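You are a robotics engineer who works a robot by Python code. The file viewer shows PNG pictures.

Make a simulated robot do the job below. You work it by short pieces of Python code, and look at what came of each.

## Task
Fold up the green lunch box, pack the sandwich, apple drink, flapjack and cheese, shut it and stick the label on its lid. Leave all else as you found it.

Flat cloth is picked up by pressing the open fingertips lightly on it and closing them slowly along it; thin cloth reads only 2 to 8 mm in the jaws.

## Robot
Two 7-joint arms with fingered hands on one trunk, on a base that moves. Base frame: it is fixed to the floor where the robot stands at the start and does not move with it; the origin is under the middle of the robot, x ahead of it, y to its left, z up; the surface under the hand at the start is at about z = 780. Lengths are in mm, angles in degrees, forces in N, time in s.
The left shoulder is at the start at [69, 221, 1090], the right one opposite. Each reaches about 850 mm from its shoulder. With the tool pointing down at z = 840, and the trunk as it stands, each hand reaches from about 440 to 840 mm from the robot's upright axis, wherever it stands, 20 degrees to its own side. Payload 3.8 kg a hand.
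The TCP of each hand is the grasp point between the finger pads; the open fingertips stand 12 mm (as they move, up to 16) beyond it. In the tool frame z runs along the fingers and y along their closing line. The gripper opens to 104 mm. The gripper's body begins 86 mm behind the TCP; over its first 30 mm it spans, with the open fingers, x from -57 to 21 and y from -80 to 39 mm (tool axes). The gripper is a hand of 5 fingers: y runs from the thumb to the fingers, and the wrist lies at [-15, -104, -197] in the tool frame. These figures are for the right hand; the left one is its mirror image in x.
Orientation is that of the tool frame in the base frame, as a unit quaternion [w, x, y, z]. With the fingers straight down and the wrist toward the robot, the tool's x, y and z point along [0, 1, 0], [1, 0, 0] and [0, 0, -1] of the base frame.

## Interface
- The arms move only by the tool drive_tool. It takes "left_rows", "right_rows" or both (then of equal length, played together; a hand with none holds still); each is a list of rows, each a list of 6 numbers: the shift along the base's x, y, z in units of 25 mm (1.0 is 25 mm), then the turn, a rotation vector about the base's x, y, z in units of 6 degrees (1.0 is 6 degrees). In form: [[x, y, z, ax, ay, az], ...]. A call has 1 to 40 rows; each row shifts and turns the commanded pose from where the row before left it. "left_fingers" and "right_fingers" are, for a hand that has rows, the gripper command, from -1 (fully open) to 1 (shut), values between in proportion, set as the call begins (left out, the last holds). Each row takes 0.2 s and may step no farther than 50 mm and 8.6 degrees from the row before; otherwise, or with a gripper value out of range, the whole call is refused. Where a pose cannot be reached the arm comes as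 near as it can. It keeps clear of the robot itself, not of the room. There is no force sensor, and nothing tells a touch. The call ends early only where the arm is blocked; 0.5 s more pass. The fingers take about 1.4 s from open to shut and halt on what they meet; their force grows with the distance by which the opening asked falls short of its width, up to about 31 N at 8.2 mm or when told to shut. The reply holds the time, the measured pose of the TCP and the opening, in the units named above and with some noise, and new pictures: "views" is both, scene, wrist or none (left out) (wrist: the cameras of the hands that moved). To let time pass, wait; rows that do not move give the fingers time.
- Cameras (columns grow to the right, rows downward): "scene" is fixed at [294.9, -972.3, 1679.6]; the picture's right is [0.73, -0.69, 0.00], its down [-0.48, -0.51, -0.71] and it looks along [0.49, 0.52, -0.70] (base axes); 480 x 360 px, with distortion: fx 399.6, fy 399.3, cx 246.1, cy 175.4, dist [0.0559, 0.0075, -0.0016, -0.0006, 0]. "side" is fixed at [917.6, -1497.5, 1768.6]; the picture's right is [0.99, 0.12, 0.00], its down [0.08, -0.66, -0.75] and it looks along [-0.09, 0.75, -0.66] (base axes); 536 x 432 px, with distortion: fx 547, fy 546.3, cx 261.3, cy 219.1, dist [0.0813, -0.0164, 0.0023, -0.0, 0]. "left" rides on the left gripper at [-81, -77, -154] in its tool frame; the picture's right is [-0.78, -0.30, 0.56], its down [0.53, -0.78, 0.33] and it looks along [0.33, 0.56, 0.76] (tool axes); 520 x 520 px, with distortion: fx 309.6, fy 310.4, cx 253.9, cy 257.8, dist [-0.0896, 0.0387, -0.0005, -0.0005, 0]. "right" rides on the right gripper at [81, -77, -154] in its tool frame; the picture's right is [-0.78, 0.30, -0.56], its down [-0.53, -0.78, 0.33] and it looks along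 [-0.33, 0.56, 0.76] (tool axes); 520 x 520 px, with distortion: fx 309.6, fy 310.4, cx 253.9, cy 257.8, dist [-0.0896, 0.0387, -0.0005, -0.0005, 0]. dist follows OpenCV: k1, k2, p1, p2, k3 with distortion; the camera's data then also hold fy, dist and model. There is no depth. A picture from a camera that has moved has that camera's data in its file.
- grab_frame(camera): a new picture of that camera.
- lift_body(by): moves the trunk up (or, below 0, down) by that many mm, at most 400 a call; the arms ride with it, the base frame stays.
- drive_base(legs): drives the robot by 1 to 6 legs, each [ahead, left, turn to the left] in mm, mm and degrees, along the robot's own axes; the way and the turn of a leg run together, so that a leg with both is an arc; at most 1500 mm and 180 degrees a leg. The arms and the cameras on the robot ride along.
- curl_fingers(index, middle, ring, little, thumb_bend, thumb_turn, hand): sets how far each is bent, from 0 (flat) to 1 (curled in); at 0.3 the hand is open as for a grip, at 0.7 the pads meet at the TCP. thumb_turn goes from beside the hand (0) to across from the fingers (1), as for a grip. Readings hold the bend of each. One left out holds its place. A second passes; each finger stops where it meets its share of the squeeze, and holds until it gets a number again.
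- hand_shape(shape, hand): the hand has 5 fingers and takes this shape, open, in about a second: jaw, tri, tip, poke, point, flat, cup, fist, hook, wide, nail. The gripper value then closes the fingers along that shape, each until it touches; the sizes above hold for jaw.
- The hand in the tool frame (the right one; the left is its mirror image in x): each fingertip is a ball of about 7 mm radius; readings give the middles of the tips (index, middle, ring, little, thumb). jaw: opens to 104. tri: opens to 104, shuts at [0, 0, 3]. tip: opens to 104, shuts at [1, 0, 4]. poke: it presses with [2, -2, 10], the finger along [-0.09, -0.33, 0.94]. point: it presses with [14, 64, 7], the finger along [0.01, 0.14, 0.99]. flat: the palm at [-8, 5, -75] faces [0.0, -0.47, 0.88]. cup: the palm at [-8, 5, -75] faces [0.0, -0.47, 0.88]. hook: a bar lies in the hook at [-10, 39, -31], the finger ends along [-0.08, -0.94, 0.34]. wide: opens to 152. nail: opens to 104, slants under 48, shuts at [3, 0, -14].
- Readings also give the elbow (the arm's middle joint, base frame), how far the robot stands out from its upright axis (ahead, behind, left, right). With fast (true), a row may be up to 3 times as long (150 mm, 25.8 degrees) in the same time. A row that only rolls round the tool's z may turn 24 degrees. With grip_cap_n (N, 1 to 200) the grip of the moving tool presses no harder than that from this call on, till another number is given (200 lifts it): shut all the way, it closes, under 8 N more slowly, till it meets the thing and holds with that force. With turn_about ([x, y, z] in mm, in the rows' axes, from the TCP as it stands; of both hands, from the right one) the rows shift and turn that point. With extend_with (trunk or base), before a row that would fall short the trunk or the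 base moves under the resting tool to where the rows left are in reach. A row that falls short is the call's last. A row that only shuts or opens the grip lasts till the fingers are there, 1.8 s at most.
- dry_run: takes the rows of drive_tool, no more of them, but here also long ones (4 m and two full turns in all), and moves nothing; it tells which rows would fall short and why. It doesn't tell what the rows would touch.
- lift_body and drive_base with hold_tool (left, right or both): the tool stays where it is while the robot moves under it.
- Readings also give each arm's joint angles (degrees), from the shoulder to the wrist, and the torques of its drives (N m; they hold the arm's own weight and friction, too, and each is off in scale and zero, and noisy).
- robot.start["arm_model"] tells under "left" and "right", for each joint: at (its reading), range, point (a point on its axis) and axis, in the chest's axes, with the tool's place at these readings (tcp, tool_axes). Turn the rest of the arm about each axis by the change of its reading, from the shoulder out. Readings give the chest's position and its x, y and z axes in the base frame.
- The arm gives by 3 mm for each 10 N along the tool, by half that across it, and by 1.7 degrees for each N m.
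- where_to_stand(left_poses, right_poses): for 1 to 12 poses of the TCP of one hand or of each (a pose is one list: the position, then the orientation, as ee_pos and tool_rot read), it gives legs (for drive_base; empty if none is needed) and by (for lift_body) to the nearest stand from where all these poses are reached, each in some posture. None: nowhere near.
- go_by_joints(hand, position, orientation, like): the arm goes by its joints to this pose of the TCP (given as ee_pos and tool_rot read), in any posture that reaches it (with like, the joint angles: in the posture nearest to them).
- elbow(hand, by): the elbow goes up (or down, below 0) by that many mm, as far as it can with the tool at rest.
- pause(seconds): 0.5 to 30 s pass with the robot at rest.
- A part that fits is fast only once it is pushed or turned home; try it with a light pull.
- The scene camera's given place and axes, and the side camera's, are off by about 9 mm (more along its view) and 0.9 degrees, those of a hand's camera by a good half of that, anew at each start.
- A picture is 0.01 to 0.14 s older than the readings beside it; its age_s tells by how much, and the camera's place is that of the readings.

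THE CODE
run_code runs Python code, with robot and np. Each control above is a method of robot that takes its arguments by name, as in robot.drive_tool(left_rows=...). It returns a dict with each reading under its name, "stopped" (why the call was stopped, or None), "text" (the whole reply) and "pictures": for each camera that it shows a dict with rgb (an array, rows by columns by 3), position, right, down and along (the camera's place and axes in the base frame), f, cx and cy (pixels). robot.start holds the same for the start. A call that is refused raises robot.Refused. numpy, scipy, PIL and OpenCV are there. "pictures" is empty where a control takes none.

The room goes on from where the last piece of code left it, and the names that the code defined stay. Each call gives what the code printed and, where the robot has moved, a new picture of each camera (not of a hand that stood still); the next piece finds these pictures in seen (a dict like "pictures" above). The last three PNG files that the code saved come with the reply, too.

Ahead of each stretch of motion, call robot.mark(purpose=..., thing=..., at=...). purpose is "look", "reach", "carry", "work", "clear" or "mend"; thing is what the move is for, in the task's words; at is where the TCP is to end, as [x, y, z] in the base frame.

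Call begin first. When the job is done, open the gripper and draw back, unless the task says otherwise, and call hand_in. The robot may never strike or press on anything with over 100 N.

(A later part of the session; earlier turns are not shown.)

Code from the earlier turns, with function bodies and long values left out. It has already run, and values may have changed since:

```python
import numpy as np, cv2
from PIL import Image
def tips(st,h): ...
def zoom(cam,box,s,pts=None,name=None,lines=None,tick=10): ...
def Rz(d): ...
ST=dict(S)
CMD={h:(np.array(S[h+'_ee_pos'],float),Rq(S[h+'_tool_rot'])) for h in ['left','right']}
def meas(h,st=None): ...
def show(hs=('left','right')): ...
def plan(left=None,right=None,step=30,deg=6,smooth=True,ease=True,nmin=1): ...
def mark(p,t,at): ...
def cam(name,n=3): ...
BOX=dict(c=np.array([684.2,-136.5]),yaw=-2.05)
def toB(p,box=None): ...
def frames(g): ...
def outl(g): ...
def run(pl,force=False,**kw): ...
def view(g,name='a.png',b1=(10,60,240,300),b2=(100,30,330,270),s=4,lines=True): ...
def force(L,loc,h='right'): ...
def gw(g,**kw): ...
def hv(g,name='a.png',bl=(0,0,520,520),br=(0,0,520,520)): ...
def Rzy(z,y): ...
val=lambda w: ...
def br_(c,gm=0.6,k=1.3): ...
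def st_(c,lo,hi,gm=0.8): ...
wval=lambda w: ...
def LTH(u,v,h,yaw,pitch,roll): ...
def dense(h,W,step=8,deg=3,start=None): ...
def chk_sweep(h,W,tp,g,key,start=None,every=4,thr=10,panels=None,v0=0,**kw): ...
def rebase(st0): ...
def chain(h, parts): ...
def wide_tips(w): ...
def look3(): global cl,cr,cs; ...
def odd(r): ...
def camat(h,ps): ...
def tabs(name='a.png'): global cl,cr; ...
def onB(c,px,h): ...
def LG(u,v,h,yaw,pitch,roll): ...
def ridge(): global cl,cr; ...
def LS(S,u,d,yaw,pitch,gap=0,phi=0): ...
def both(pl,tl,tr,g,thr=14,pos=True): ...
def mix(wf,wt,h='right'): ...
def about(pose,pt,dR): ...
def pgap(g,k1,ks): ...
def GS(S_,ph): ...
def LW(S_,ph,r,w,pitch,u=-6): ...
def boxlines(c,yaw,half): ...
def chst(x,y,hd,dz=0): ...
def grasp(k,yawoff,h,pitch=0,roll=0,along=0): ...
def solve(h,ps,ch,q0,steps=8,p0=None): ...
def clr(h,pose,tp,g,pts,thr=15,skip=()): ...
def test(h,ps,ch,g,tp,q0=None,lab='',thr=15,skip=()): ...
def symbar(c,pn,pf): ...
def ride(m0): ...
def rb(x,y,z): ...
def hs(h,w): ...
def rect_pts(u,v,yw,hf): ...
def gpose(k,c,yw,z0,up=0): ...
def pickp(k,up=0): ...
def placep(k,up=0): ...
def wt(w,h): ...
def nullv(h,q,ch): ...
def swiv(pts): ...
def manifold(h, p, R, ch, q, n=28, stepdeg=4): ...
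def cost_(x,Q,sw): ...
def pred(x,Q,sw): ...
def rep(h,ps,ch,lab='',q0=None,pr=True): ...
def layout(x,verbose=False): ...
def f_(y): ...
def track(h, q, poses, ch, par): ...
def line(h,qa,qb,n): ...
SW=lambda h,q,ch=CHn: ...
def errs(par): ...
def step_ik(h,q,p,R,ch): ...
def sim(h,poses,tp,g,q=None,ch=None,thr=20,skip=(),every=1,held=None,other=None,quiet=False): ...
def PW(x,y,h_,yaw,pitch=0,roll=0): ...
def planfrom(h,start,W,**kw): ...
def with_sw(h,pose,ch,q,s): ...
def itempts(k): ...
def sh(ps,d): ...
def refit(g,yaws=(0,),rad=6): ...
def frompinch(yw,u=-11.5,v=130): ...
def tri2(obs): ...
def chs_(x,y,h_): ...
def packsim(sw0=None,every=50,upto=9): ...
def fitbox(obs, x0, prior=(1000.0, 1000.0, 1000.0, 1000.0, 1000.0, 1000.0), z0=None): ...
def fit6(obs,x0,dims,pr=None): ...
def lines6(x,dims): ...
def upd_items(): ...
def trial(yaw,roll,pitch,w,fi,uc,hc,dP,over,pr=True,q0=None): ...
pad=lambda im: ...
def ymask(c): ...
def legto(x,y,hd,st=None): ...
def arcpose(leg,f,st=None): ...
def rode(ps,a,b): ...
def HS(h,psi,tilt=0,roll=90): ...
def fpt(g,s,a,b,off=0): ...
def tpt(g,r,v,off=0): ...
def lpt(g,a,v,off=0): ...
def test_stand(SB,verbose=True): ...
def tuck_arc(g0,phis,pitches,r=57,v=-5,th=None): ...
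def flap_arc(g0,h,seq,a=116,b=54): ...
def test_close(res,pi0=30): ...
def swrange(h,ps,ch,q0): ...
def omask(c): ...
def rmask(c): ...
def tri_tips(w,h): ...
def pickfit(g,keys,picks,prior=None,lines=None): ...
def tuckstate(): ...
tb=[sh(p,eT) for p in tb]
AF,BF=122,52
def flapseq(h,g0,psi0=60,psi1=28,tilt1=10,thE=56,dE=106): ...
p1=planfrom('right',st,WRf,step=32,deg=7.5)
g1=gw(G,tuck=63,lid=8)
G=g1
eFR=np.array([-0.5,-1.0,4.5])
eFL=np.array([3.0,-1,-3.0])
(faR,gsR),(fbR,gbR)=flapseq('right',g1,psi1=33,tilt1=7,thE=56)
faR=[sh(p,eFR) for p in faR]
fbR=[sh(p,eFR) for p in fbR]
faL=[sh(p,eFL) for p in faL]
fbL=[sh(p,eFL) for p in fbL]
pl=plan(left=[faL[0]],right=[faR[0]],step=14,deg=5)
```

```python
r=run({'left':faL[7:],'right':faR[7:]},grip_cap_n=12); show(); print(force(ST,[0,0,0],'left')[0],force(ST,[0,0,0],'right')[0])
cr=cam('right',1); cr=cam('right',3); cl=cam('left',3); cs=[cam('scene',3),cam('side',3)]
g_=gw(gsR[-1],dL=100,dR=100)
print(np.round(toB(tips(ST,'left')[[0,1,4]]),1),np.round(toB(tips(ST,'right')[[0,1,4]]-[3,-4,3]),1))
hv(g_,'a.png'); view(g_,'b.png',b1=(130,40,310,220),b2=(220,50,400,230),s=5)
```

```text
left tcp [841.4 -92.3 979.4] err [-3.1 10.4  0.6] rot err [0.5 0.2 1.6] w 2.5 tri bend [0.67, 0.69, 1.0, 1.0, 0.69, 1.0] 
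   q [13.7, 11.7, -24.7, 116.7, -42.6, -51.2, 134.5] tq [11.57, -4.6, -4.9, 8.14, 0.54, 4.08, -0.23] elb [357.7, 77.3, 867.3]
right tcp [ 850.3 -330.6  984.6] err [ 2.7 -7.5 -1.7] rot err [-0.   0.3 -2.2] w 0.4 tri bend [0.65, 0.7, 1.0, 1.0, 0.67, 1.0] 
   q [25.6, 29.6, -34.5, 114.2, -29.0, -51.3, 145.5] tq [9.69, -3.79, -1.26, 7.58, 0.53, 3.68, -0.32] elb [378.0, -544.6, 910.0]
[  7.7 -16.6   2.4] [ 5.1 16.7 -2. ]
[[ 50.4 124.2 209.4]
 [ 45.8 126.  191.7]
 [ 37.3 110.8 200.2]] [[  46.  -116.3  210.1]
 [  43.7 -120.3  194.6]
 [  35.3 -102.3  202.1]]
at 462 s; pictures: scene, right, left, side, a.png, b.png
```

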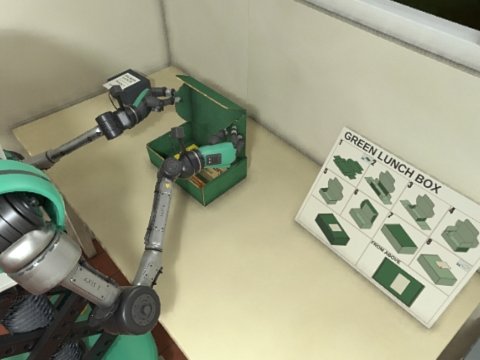

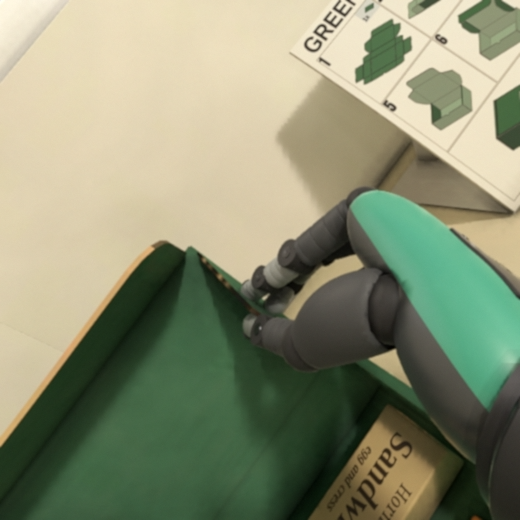

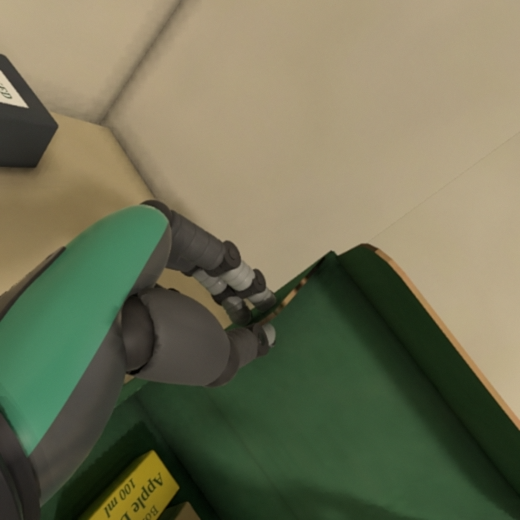

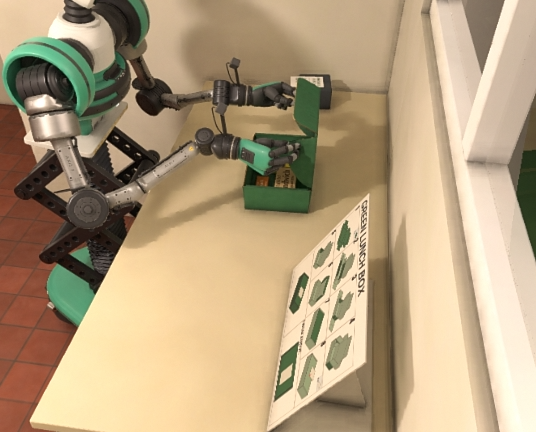

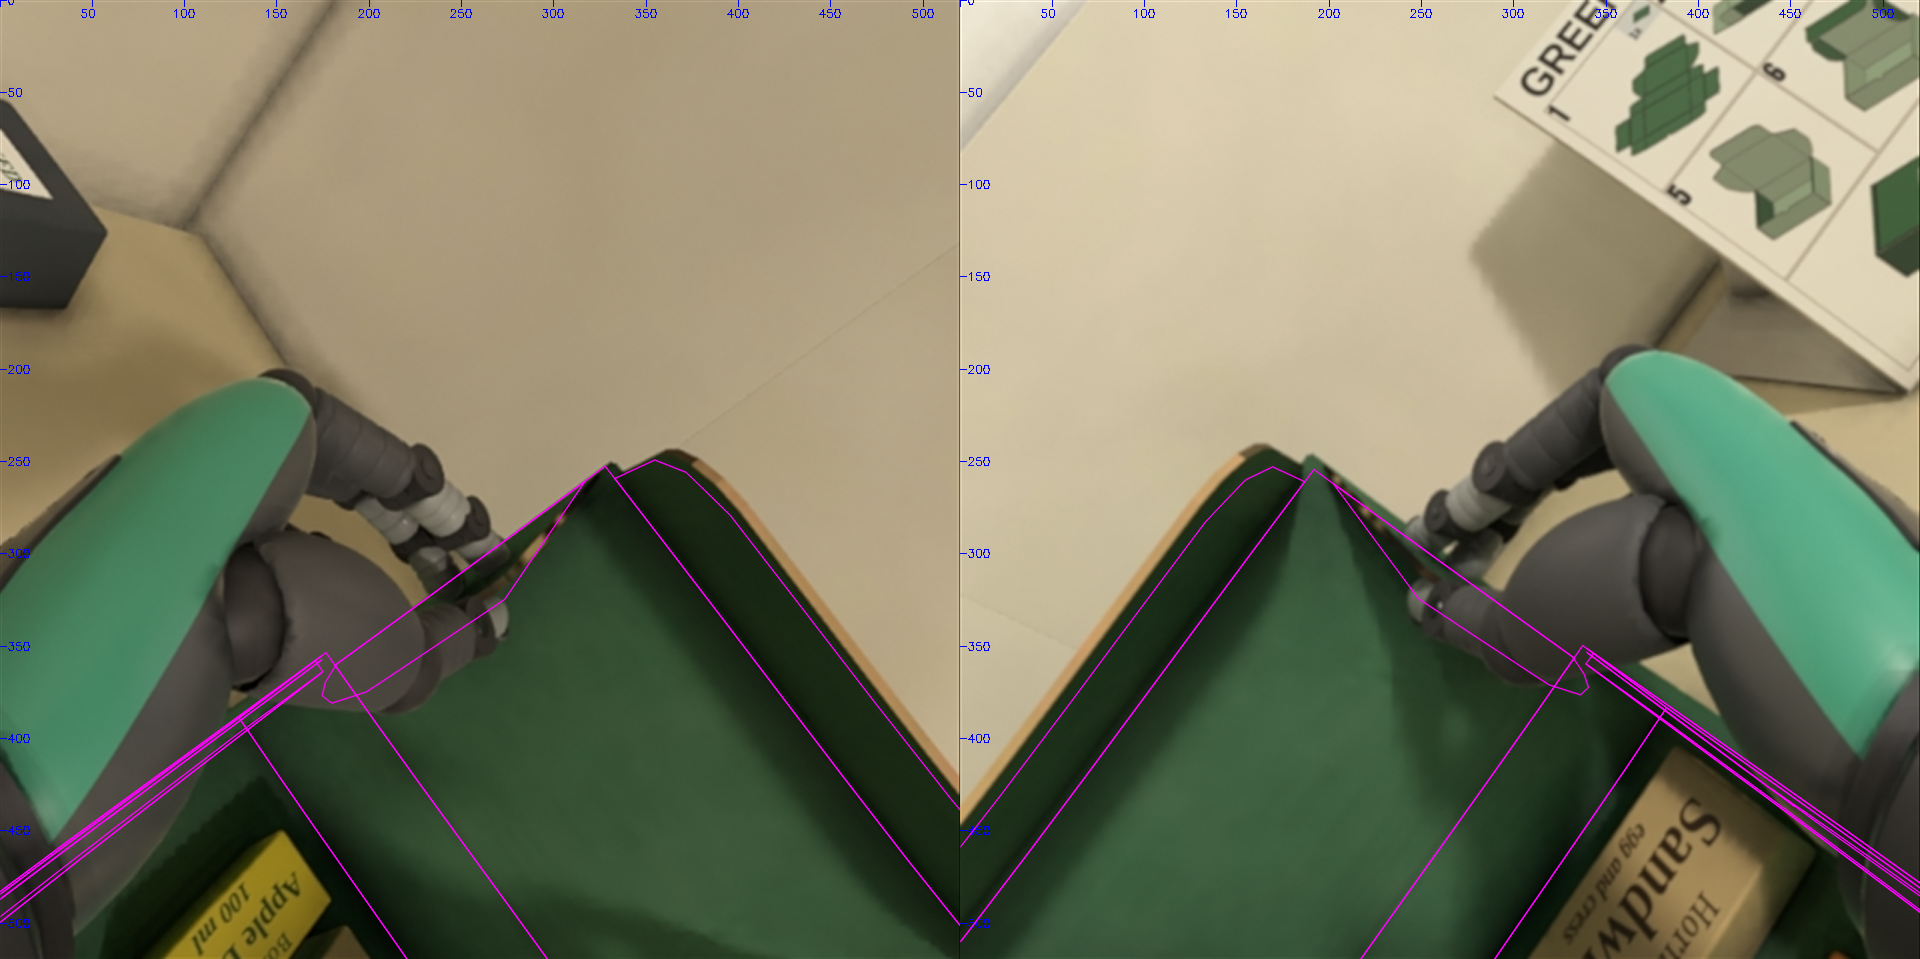

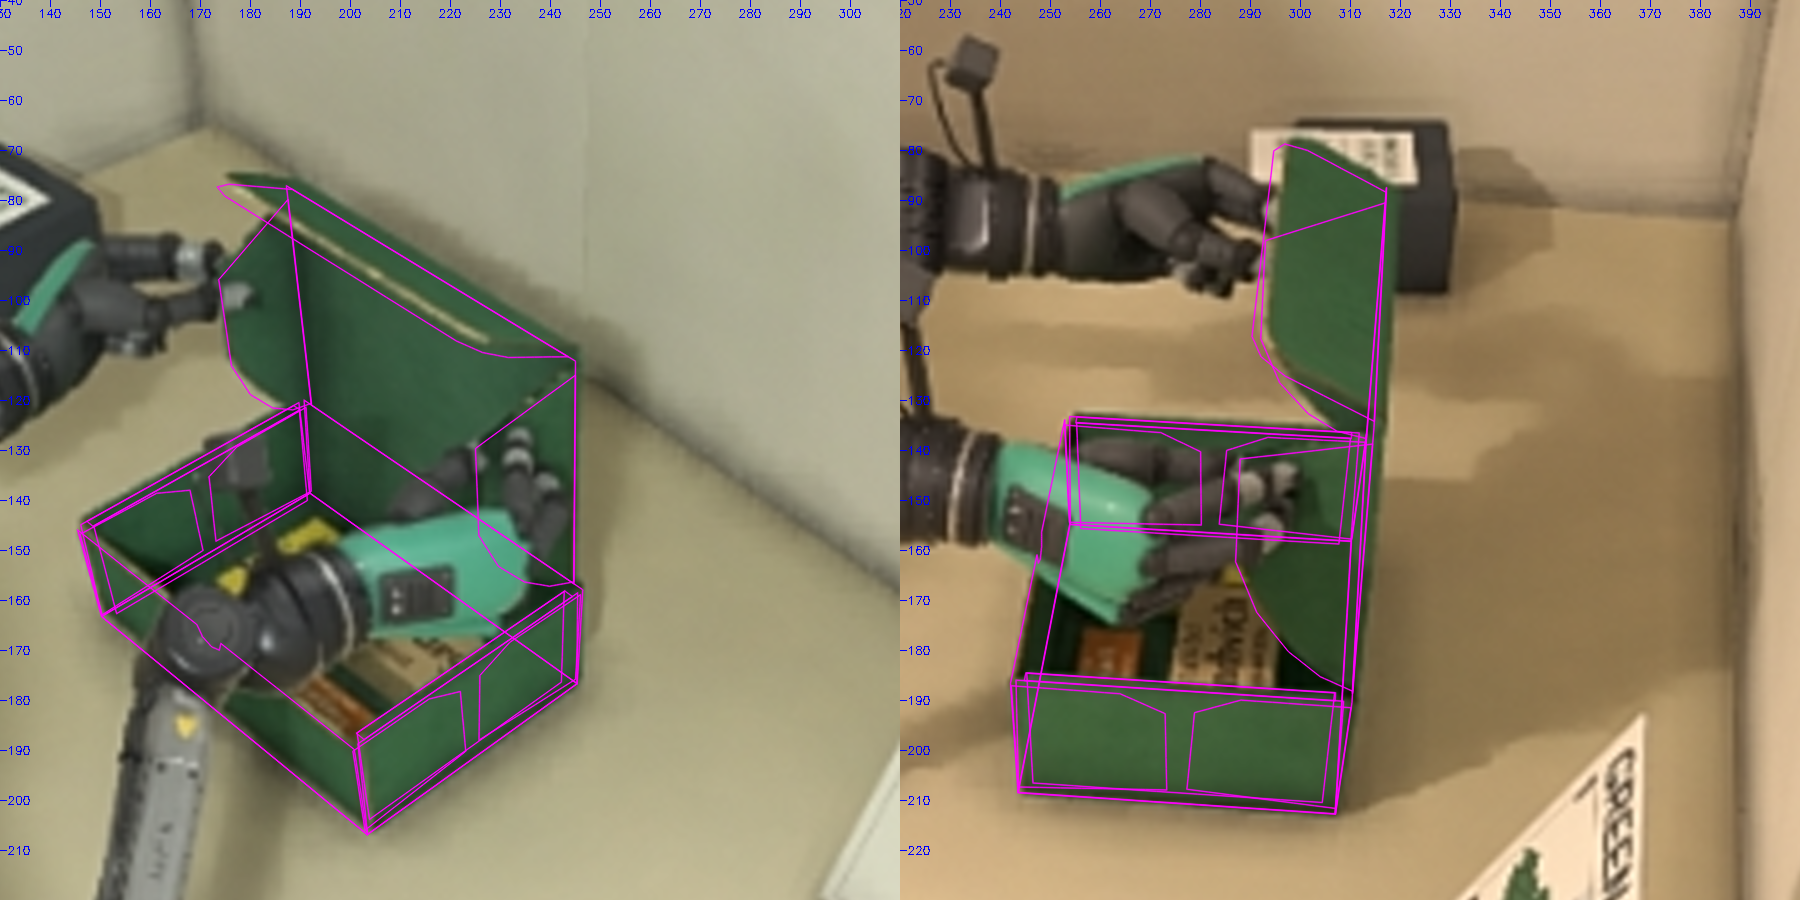

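```python
dv=Rz(BOX['yaw'])@np.array([0,1.,0]); du=Rz(BOX['yaw'])@np.array([1.,0,0])
fbL2=[sh(p,-1.5*dv+2*du) for p in fbL]; fbR2=[sh(p,1.5*dv+2*du) for p in fbR]
mark('work','green lunch box',fbR2[-1][0])
r=run({'left':fbL2[:5],'right':fbR2[:5]}); show(); print(force(ST,[0,0,0],'left')[0],force(ST,[0,0,0],'right')[0])
cr=cam('right',1); cr=cam('right',3); cl=cam('left',3); cs=[cam('scene',3),cam('side',3)]
g_=gw(gbR[4],dL=97,dR=97,x=G['x']+2); print(g_['lid'])
hv(g_,'a.png'); view(g_,'b.png',b1=(130,70,280,220),b2=(220,70,370,220),s=6,lines=False)
```

```text
left tcp [790.6 -99.8 942.9] err [-3.   5.9  3.7] rot err [-0.  -1.   1.6] w 0.0 tri bend [0.63, 0.68, 1.0, 1.0, 0.7, 1.0] 
   q [2.1, 12.3, -26.5, 120.8, -54.3, -47.4, 143.2] tq [4.08, -2.66, -4.15, 4.27, 0.87, 2.14, -0.58] elb [298.1, 80.5, 864.4]
right tcp [ 797.6 -330.1  947.5] err [ 0.9 -6.9  0.8] rot err [ 0.2 -0.4 -2.1] w 0.8 tri bend [0.64, 0.69, 1.0, 1.0, 0.67, 1.0] 
   q [13.2, 31.0, -33.5, 120.0, -39.8, -49.0, 151.7] tq [6.63, -0.68, -0.64, 6.25, 0.34, 2.51, -0.49] elb [322.9, -547.9, 898.4]
[  5.4 -12.4  -7.2] [ 4.  12.4 -5.2]
32.0
at 463 s; pictures: scene, right, left, side, a.png, b.png
```

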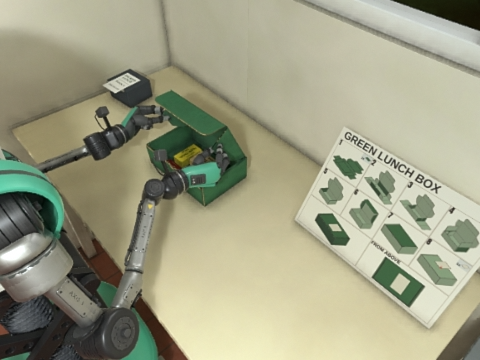

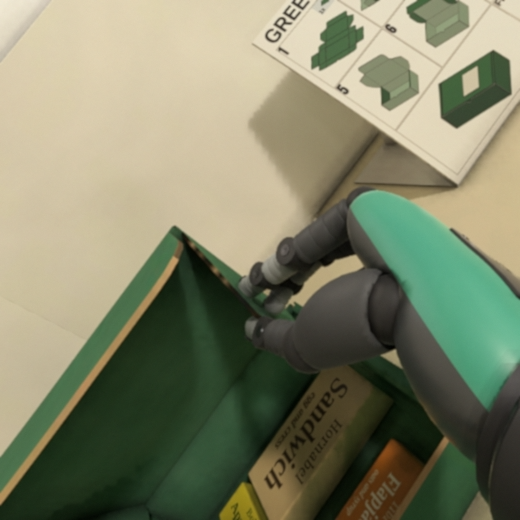

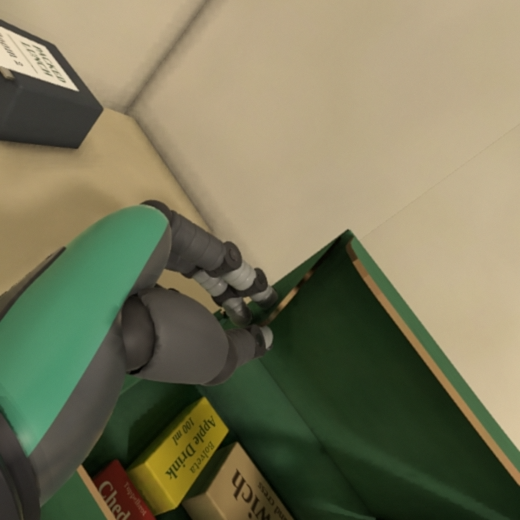

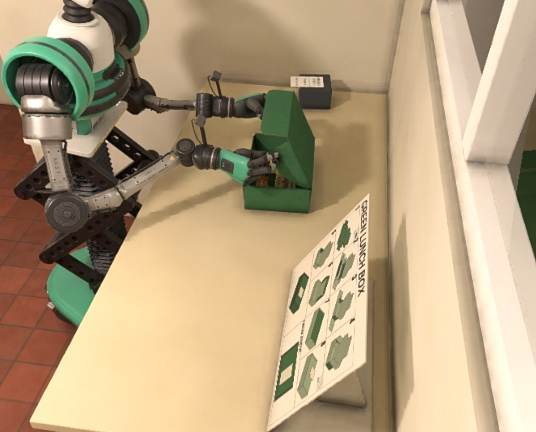

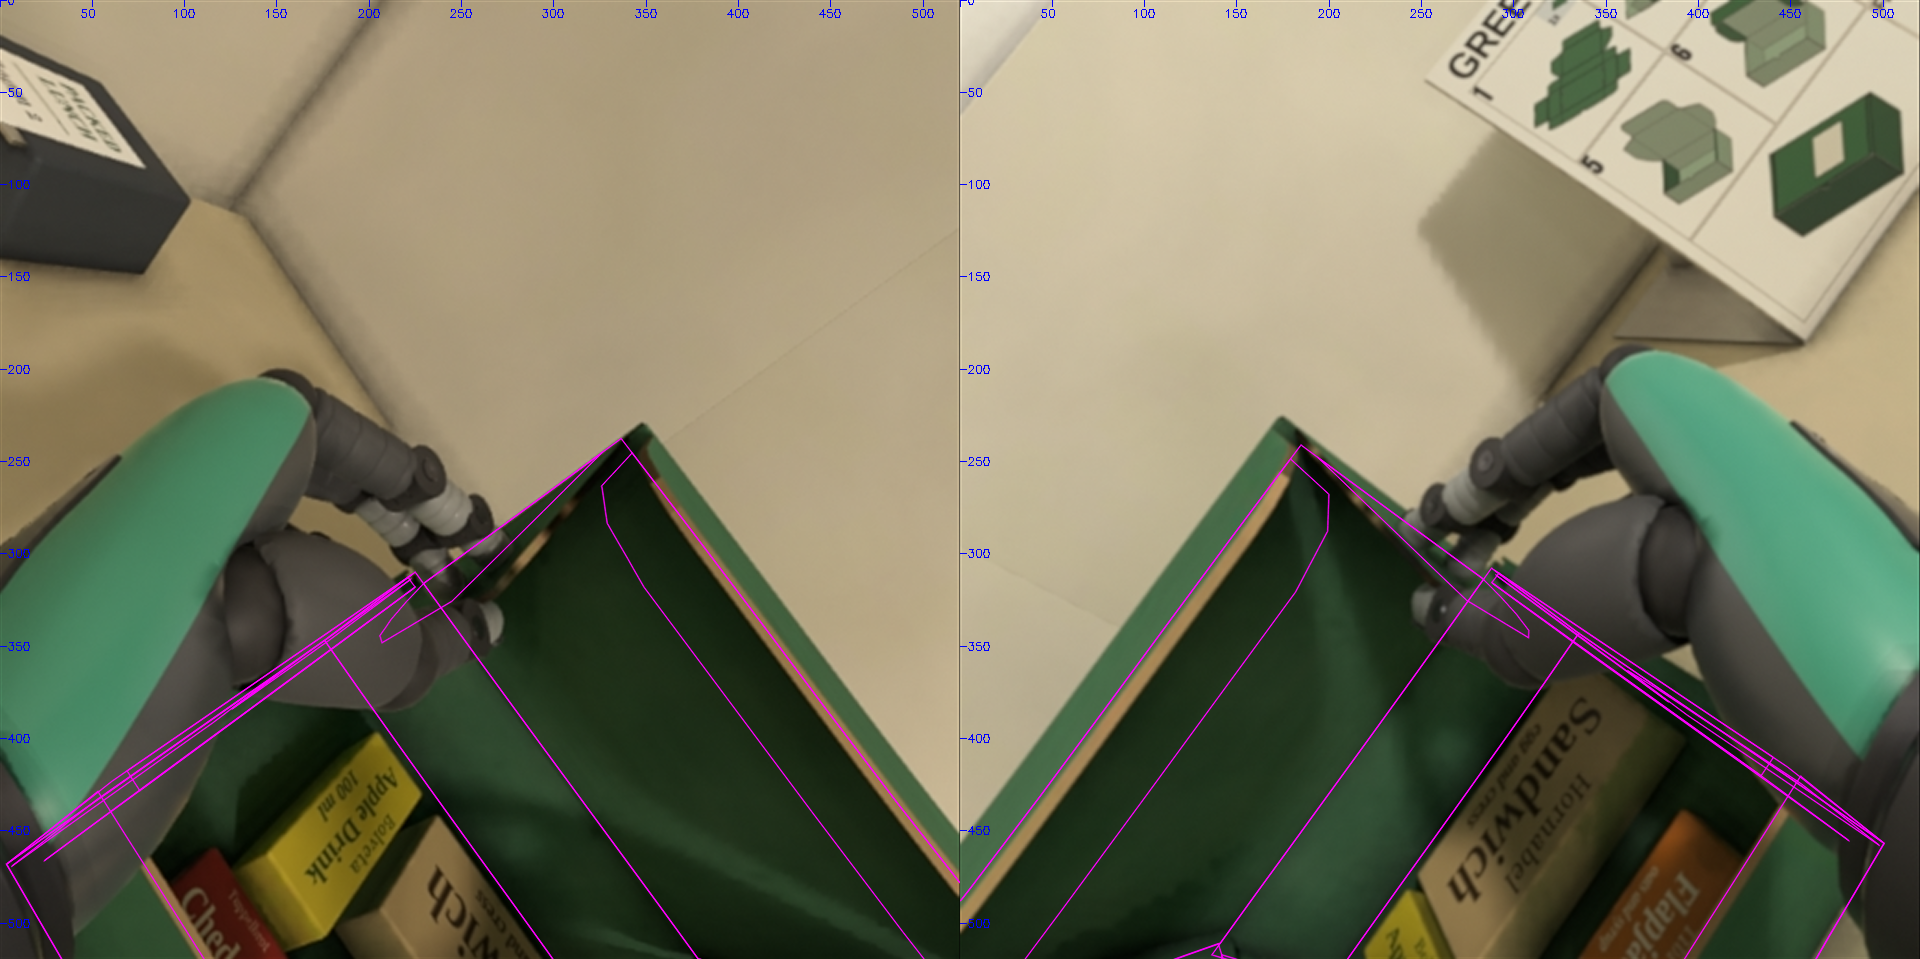

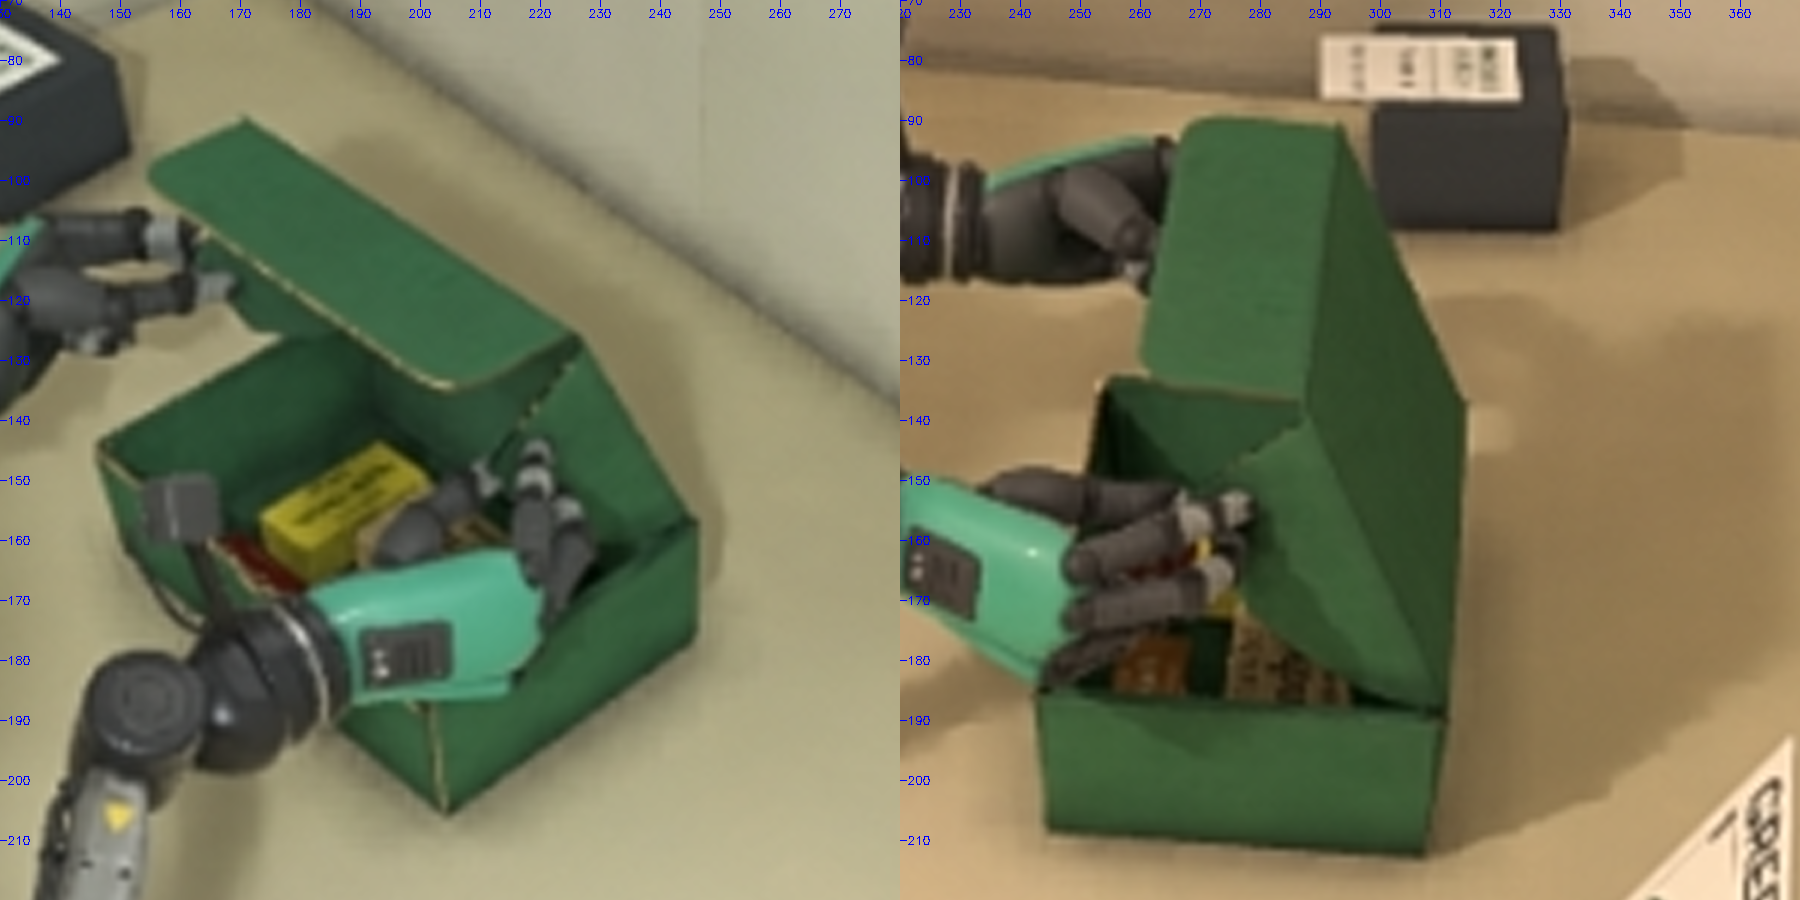

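```python
pk=[(cs[0],'lid',(332.5,123),(170.7,89.5)),(cs[0],'lid',(332.5,-123),(226.5,126)),(cs[1],'lid',(332.5,123),(293,90.3)),(cs[1],'lid',(332.5,-123),(287.7,137)),(cl,'lid',(332.5,123),(347,231)),(cs[1],'base',(-87.8,-130.6),(244.5,208.7)),(cs[1],'base',(87.8,-130.6),(307.5,213)),(cs[0],'base',(-87.8,-130.6),(204.3,205.8))]
ln=[(cs[1],'tuck',(403,97),(403,-97),(262.5,112)),(cs[0],'tuck',(403,97),(403,-97),(180,119.5)),(cl,'tuck',(403,97),(403,-97),(450,398))]
g_=pickfit(gw(G,lid=28,tuck=60,dL=97,dR=97),['x','y','yaw','lid','tuck'],pk,lines=ln,prior={'y':3,'yaw':2})
g2=g_
eL_=meas('left')[0]-CMD['left'][0]; eR_=meas('right')[0]-CMD['right'][0]-[3,-4,3]
tLa=np.array(ST['left_fingertips'],float); tRa=np.array(ST['right_fingertips'],float)
for th in (50,56,60,63):
    out=[]
    for h,e0,e1,t in (('left',eFL-1.5*dv+2*du,eL_,tLa),('right',eFR+1.5*dv+2*du,eR_,tRa)):
        ps,_=flap_arc(g1,h,[(106,th,33,9)],AF,BF); p=sh(ps[0],e0+e1)
        out.append(clr(h,p,t,gw(g2,lid=th-4),np.zeros((7,3)),16,('dL','dR','table')))
    print(th,out)
```

```text
{'x': 806.9, 'y': -213.7, 'yaw': 1.9, 'lid': 27.4, 'tuck': 64.3} res [-0.5  0.7  1.1  1.3 -0.2  0.8 -0.3  2.1  0.  -1.  -0.3 -0.   0.2 -0.1 -0.3  0.8  1.2 -0.2  0. ]
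50 ['F/lit5:16 SL/lit4:11 IL/lit5:15', 'F/lit5:15 SR/lit4:10 IR/lit5:14']
56 ['F/lit5:5 SL/lit5:2 IL/lit5:8', 'F/lit5:3 SR/lit5:0 IR/lit5:6']
60 ['F/lit6:1 SL/ring6:0 IL/ring6:5', 'F/lit5:-1 SR/lit5:-2 IR/ring5:3']
63 ['F/ring6:0 SL/ring6:-4 IL/mid8:1', 'F/ring6:-4 tuck/th3:14 SR/ring6:-6 IR/ring5:1']
at 463 s; pictures: none, as the robot has not moved
```

```python
for tilt,psi in ((14,33),(19,33),(19,37),(24,37)):
  for th in (58,62):
    out=[]
    for h,e0,e1,t in (('left',eFL-1.5*dv+2*du,eL_,tLa),('right',eFR+1.5*dv+2*du,eR_,tRa)):
        ps,_=flap_arc(g1,h,[(106,th,psi,tilt)],AF,BF); p=sh(ps[0],e0+e1)
        out.append(clr(h,p,t,gw(g2,lid=th-4),np.zeros((7,3)),12,('dL','dR','table')))
    print(tilt,psi,th,out)
```

```text
14 33 58 ['F/lit5:5 SL/lit5:3 IL/lit5:10', 'F/lit5:3 SR/lit5:2 IR/lit5:9']
14 33 62 ['F/lit5:2 tuck/th2:12 SL/ring6:0 IL/mid8:3', 'F/lit5:-1 tuck/th3:11 SR/ring5:-1 IR/ring5:4']
19 33 58 ['F/lit5:8 tuck/th2:11 SL/lit5:7', 'F/lit5:8 tuck/th3:10 SR/lit5:6']
19 33 62 ['F/lit5:3 tuck/th2:6 SL/lit5:3 IL/mid8:3', 'F/lit5:2 tuck/th3:6 SR/lit5:2 IR/mid8:6']
19 37 58 ['F/lit5:11 SL/lit5:10', 'F/lit5:10 tuck/th3:12 SR/lit5:8']
19 37 62 ['F/lit5:7 tuck/th2:8 SL/mid7:4 IL/mid8:3', 'F/lit5:5 tuck/th3:7 SR/ring5:4 IR/mid7:6']
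24 37 58 ['tuck/th2:7', 'tuck/th2:7']
24 37 62 ['F/lit5:10 tuck/th2:2 SL/mid7:4 IL/mid8:3', 'F/lit5:8 tuck/th2:2 SR/mid7:6 IR/mid8:6']
at 463 s; pictures: none, as the robot has not moved
```

```python
ths=np.array([37,42.5,48,53,57.5,61]); f_=(ths-32)/29
sq=[(106,t,33+4*f,7+12*f) for t,f in zip(ths,f_)]
fcL=[sh(p,eFL-1.5*dv+2*du) for p in flap_arc(g1,'left',sq,AF,BF)[0]]; fcR=[sh(p,eFR+1.5*dv+2*du) for p in flap_arc(g1,'right',sq,AF,BF)[0]]
mark('work','green lunch box',fcR[-1][0])
r=run({'left':fcL,'right':fcR}); show(); print(force(ST,[0,0,0],'left')[0],force(ST,[0,0,0],'right')[0])
cr=cam('right',1); cr=cam('right',3); cl=cam('left',3); cs=[cam('scene',3),cam('side',3)]
g_=gw(g2,lid=55)
hv(g_,'a.png'); view(g_,'b.png',b1=(130,80,280,230),b2=(220,80,370,230),s=6,lines=False)
```

```text
left tcp [ 762.2 -103.5  880.8] err [-4.6  2.9  1.2] rot err [0.8 0.1 0. ] w 0.0 tri bend [0.7, 0.71, 1.0, 1.0, 0.72, 1.0] 
   q [-1.2, 19.0, -28.3, 122.9, -42.6, -51.0, 132.6] tq [5.85, -0.47, 0.48, 6.68, -0.18, 1.39, -0.01] elb [285.8, 112.6, 870.6]
right tcp [ 772.3 -330.   887.1] err [ 2.4 -5.9 -0. ] rot err [ 0.1 -0.3 -1.6] w 0.5 tri bend [0.65, 0.71, 1.0, 1.0, 0.67, 1.0] 
   q [11.3, 37.9, -36.3, 121.4, -30.4, -50.3, 144.0] tq [6.31, 1.97, 2.06, 5.88, 0.03, 1.34, -0.39] elb [308.2, -576.6, 912.2]
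[ 4.1 -4.5 -1. ] [ 0.9  6.5 -5.1]
at 465 s; pictures: scene, right, left, side, a.png, b.png
```

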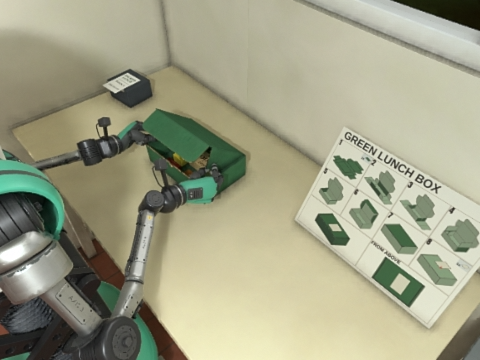

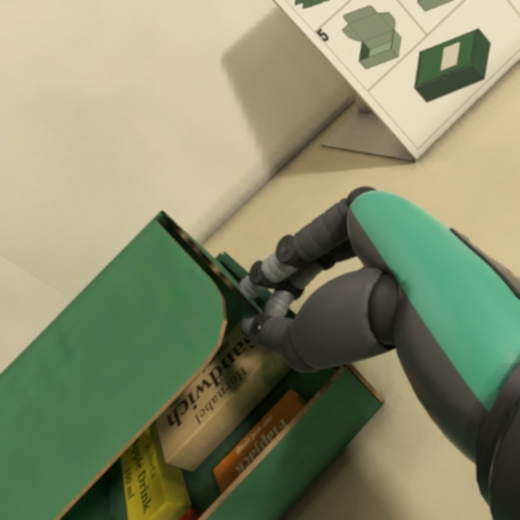

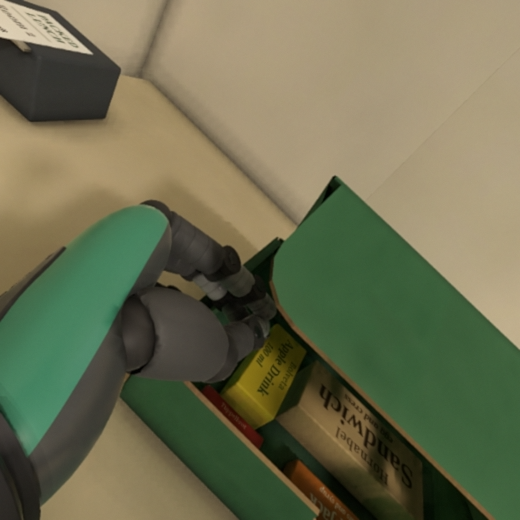

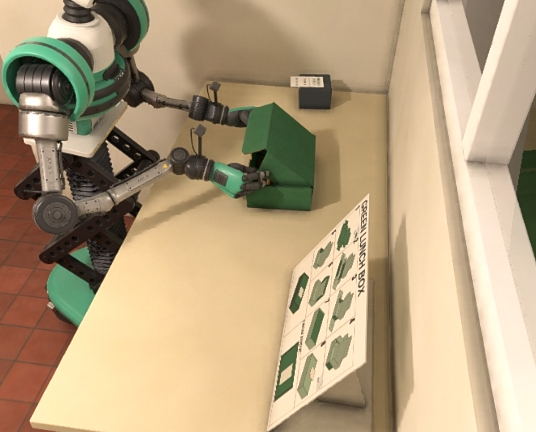

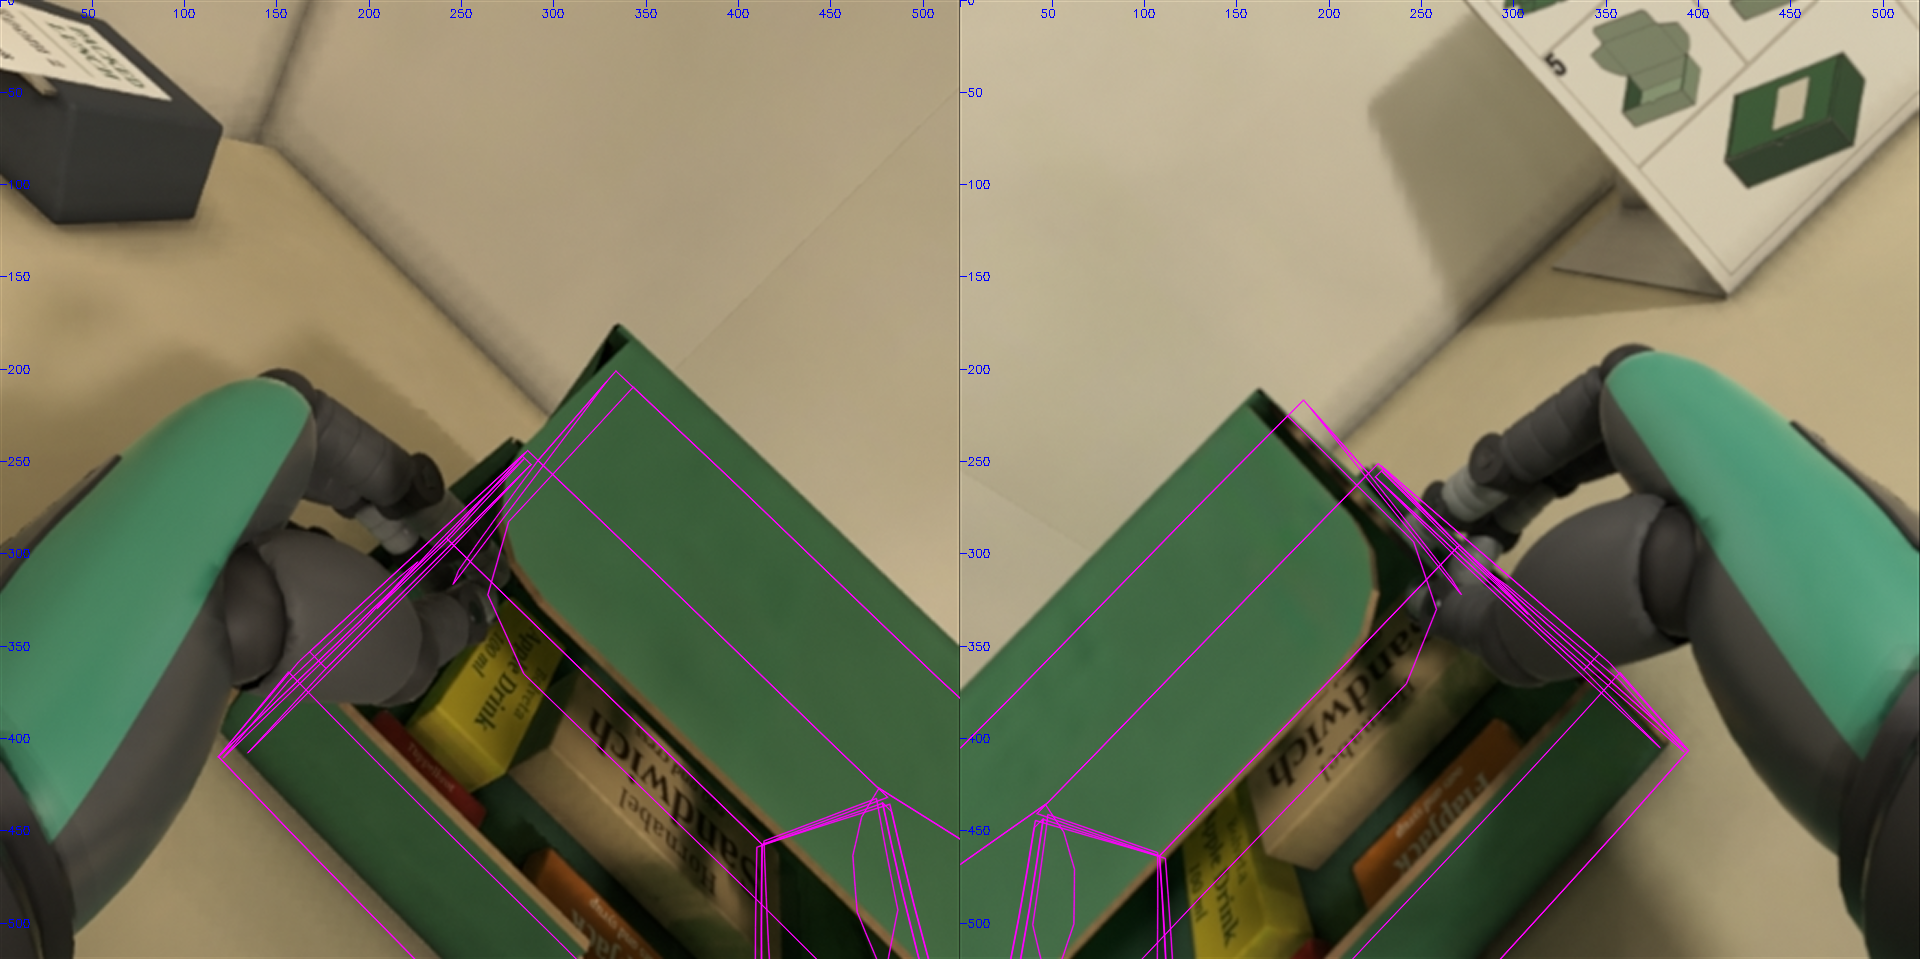

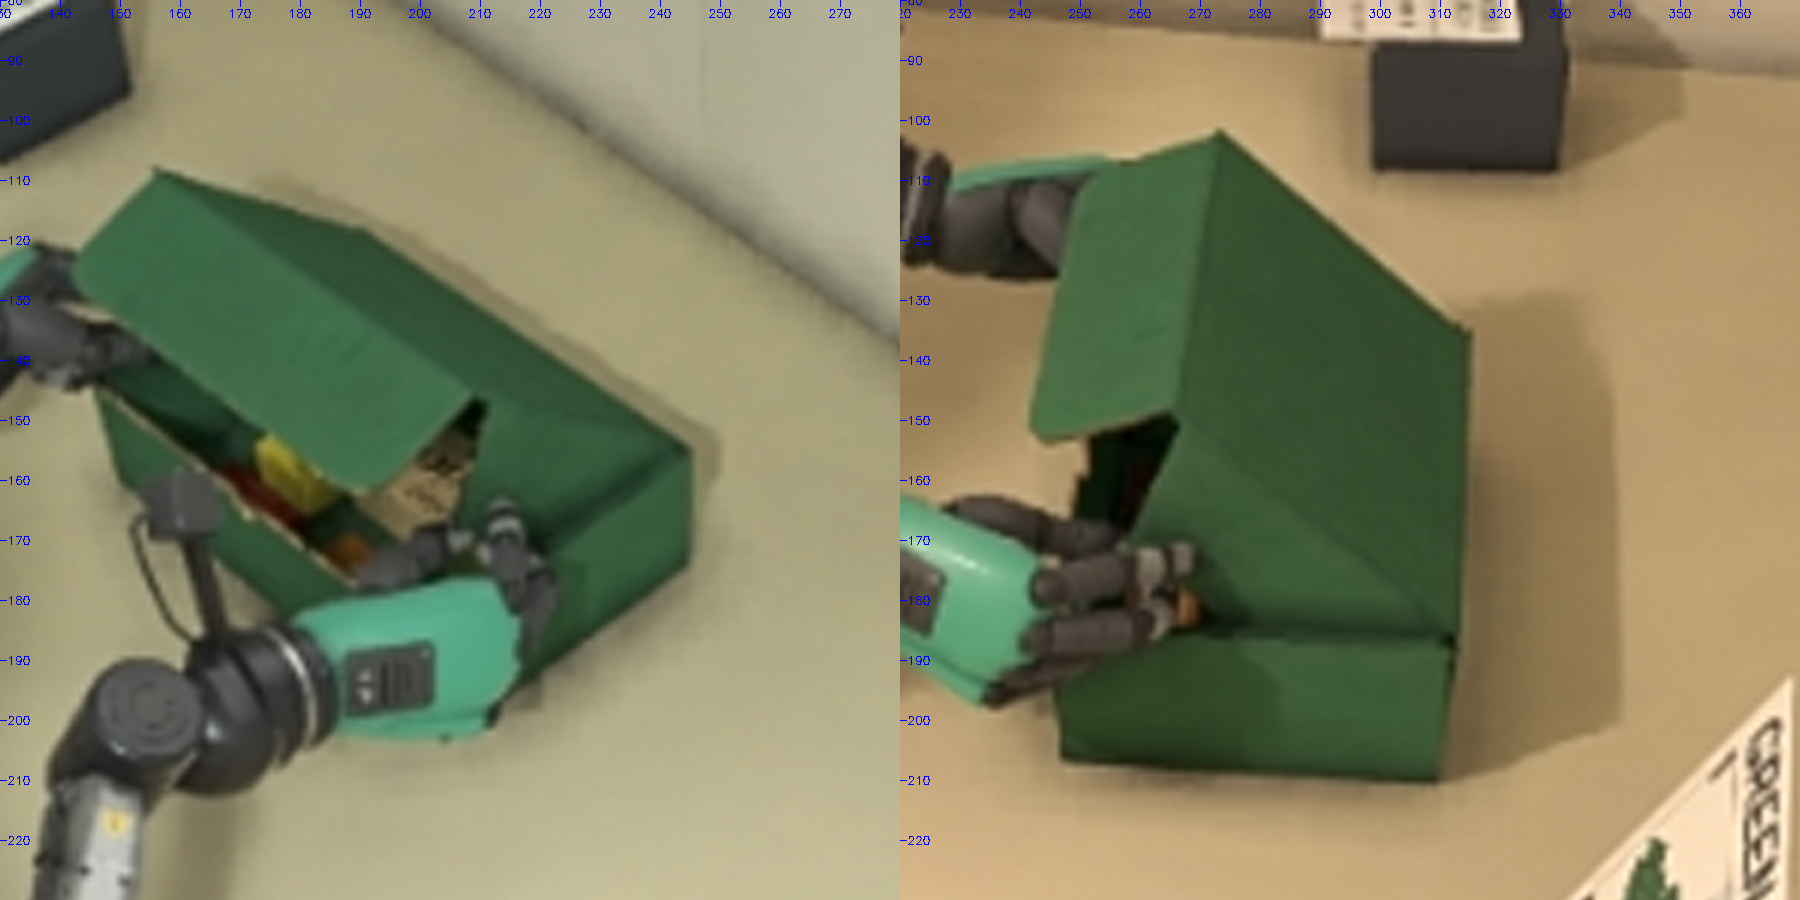

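```python
pk=[(cs[0],'lid',(332.5,123),(156,108.3)),(cs[0],'lid',(332.5,-123),(211,146.5)),(cs[1],'lid',(332.5,123),(273,102)),(cs[1],'lid',(332.5,-123),(266,150)),(cl,'lid',(332.5,123),(335,178)),(cs[1],'base',(-87.8,-130.6),(247,206.8)),(cs[1],'base',(87.8,-130.6),(309.5,210.3)),(cs[0],'base',(87.8,-130.6),(245,174)),(cl,'base',(-87.8,130.6),(120,397))]
ln=[(cs[1],'tuck',(403,97),(403,-97),(245,132)),(cs[0],'tuck',(403,97),(403,-97),(165,144.5)),(cl,'tuck',(403,97),(403,-97),(400,425))]
g3=pickfit(gw(g2,lid=50,dL=92,dR=95),['x','y','yaw','lid','tuck'],pk,lines=ln)
a=zoom(st_(cl,5,110),(180,160,380,380),4.4); b=zoom(st_(cl,5,110),(180,160,380,380),4.4,lines=outl(g3)); Image.fromarray(np.hstack([a,b])).save('a.png')
a=zoom(st_(cr,5,130),(140,190,340,410),4.4); b=zoom(st_(cr,5,130),(140,190,340,410),4.4,lines=outl(g3)); Image.fromarray(np.hstack([a,b])).save('b.png')
for h,k in (('left','dL'),('right','dR')):
    R_,t_=frames(g3)[k]; print(np.round((tips(ST,h)[[0,1,4]]-([3,-4,3] if h=='right' else 0)-t_)@R_*[1,1 if h=='left' else -1,1]-[166.5,123,0],1))
```

```text
{'x': 812.2, 'y': -207.0, 'yaw': 1.8, 'lid': 52.7, 'tuck': 62.8} res [ 0.8  0.5  1.3  1.2  1.1  0.9  0.4  1.1  0.1  0.7 -0.6  0.5  0.3  1.2  0.6  0.5 -2.2 -0.6  1.9  0.2  0.2]
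[[117.8  63.9  17.3]
 [111.2  79.   11.2]
 [119.5  75.3  19.7]]
[[118.4  56.   -0.2]
 [114.   76.2  -4.8]
 [124.   74.4  10.5]]
at 465 s; pictures: a.png, b.png
```

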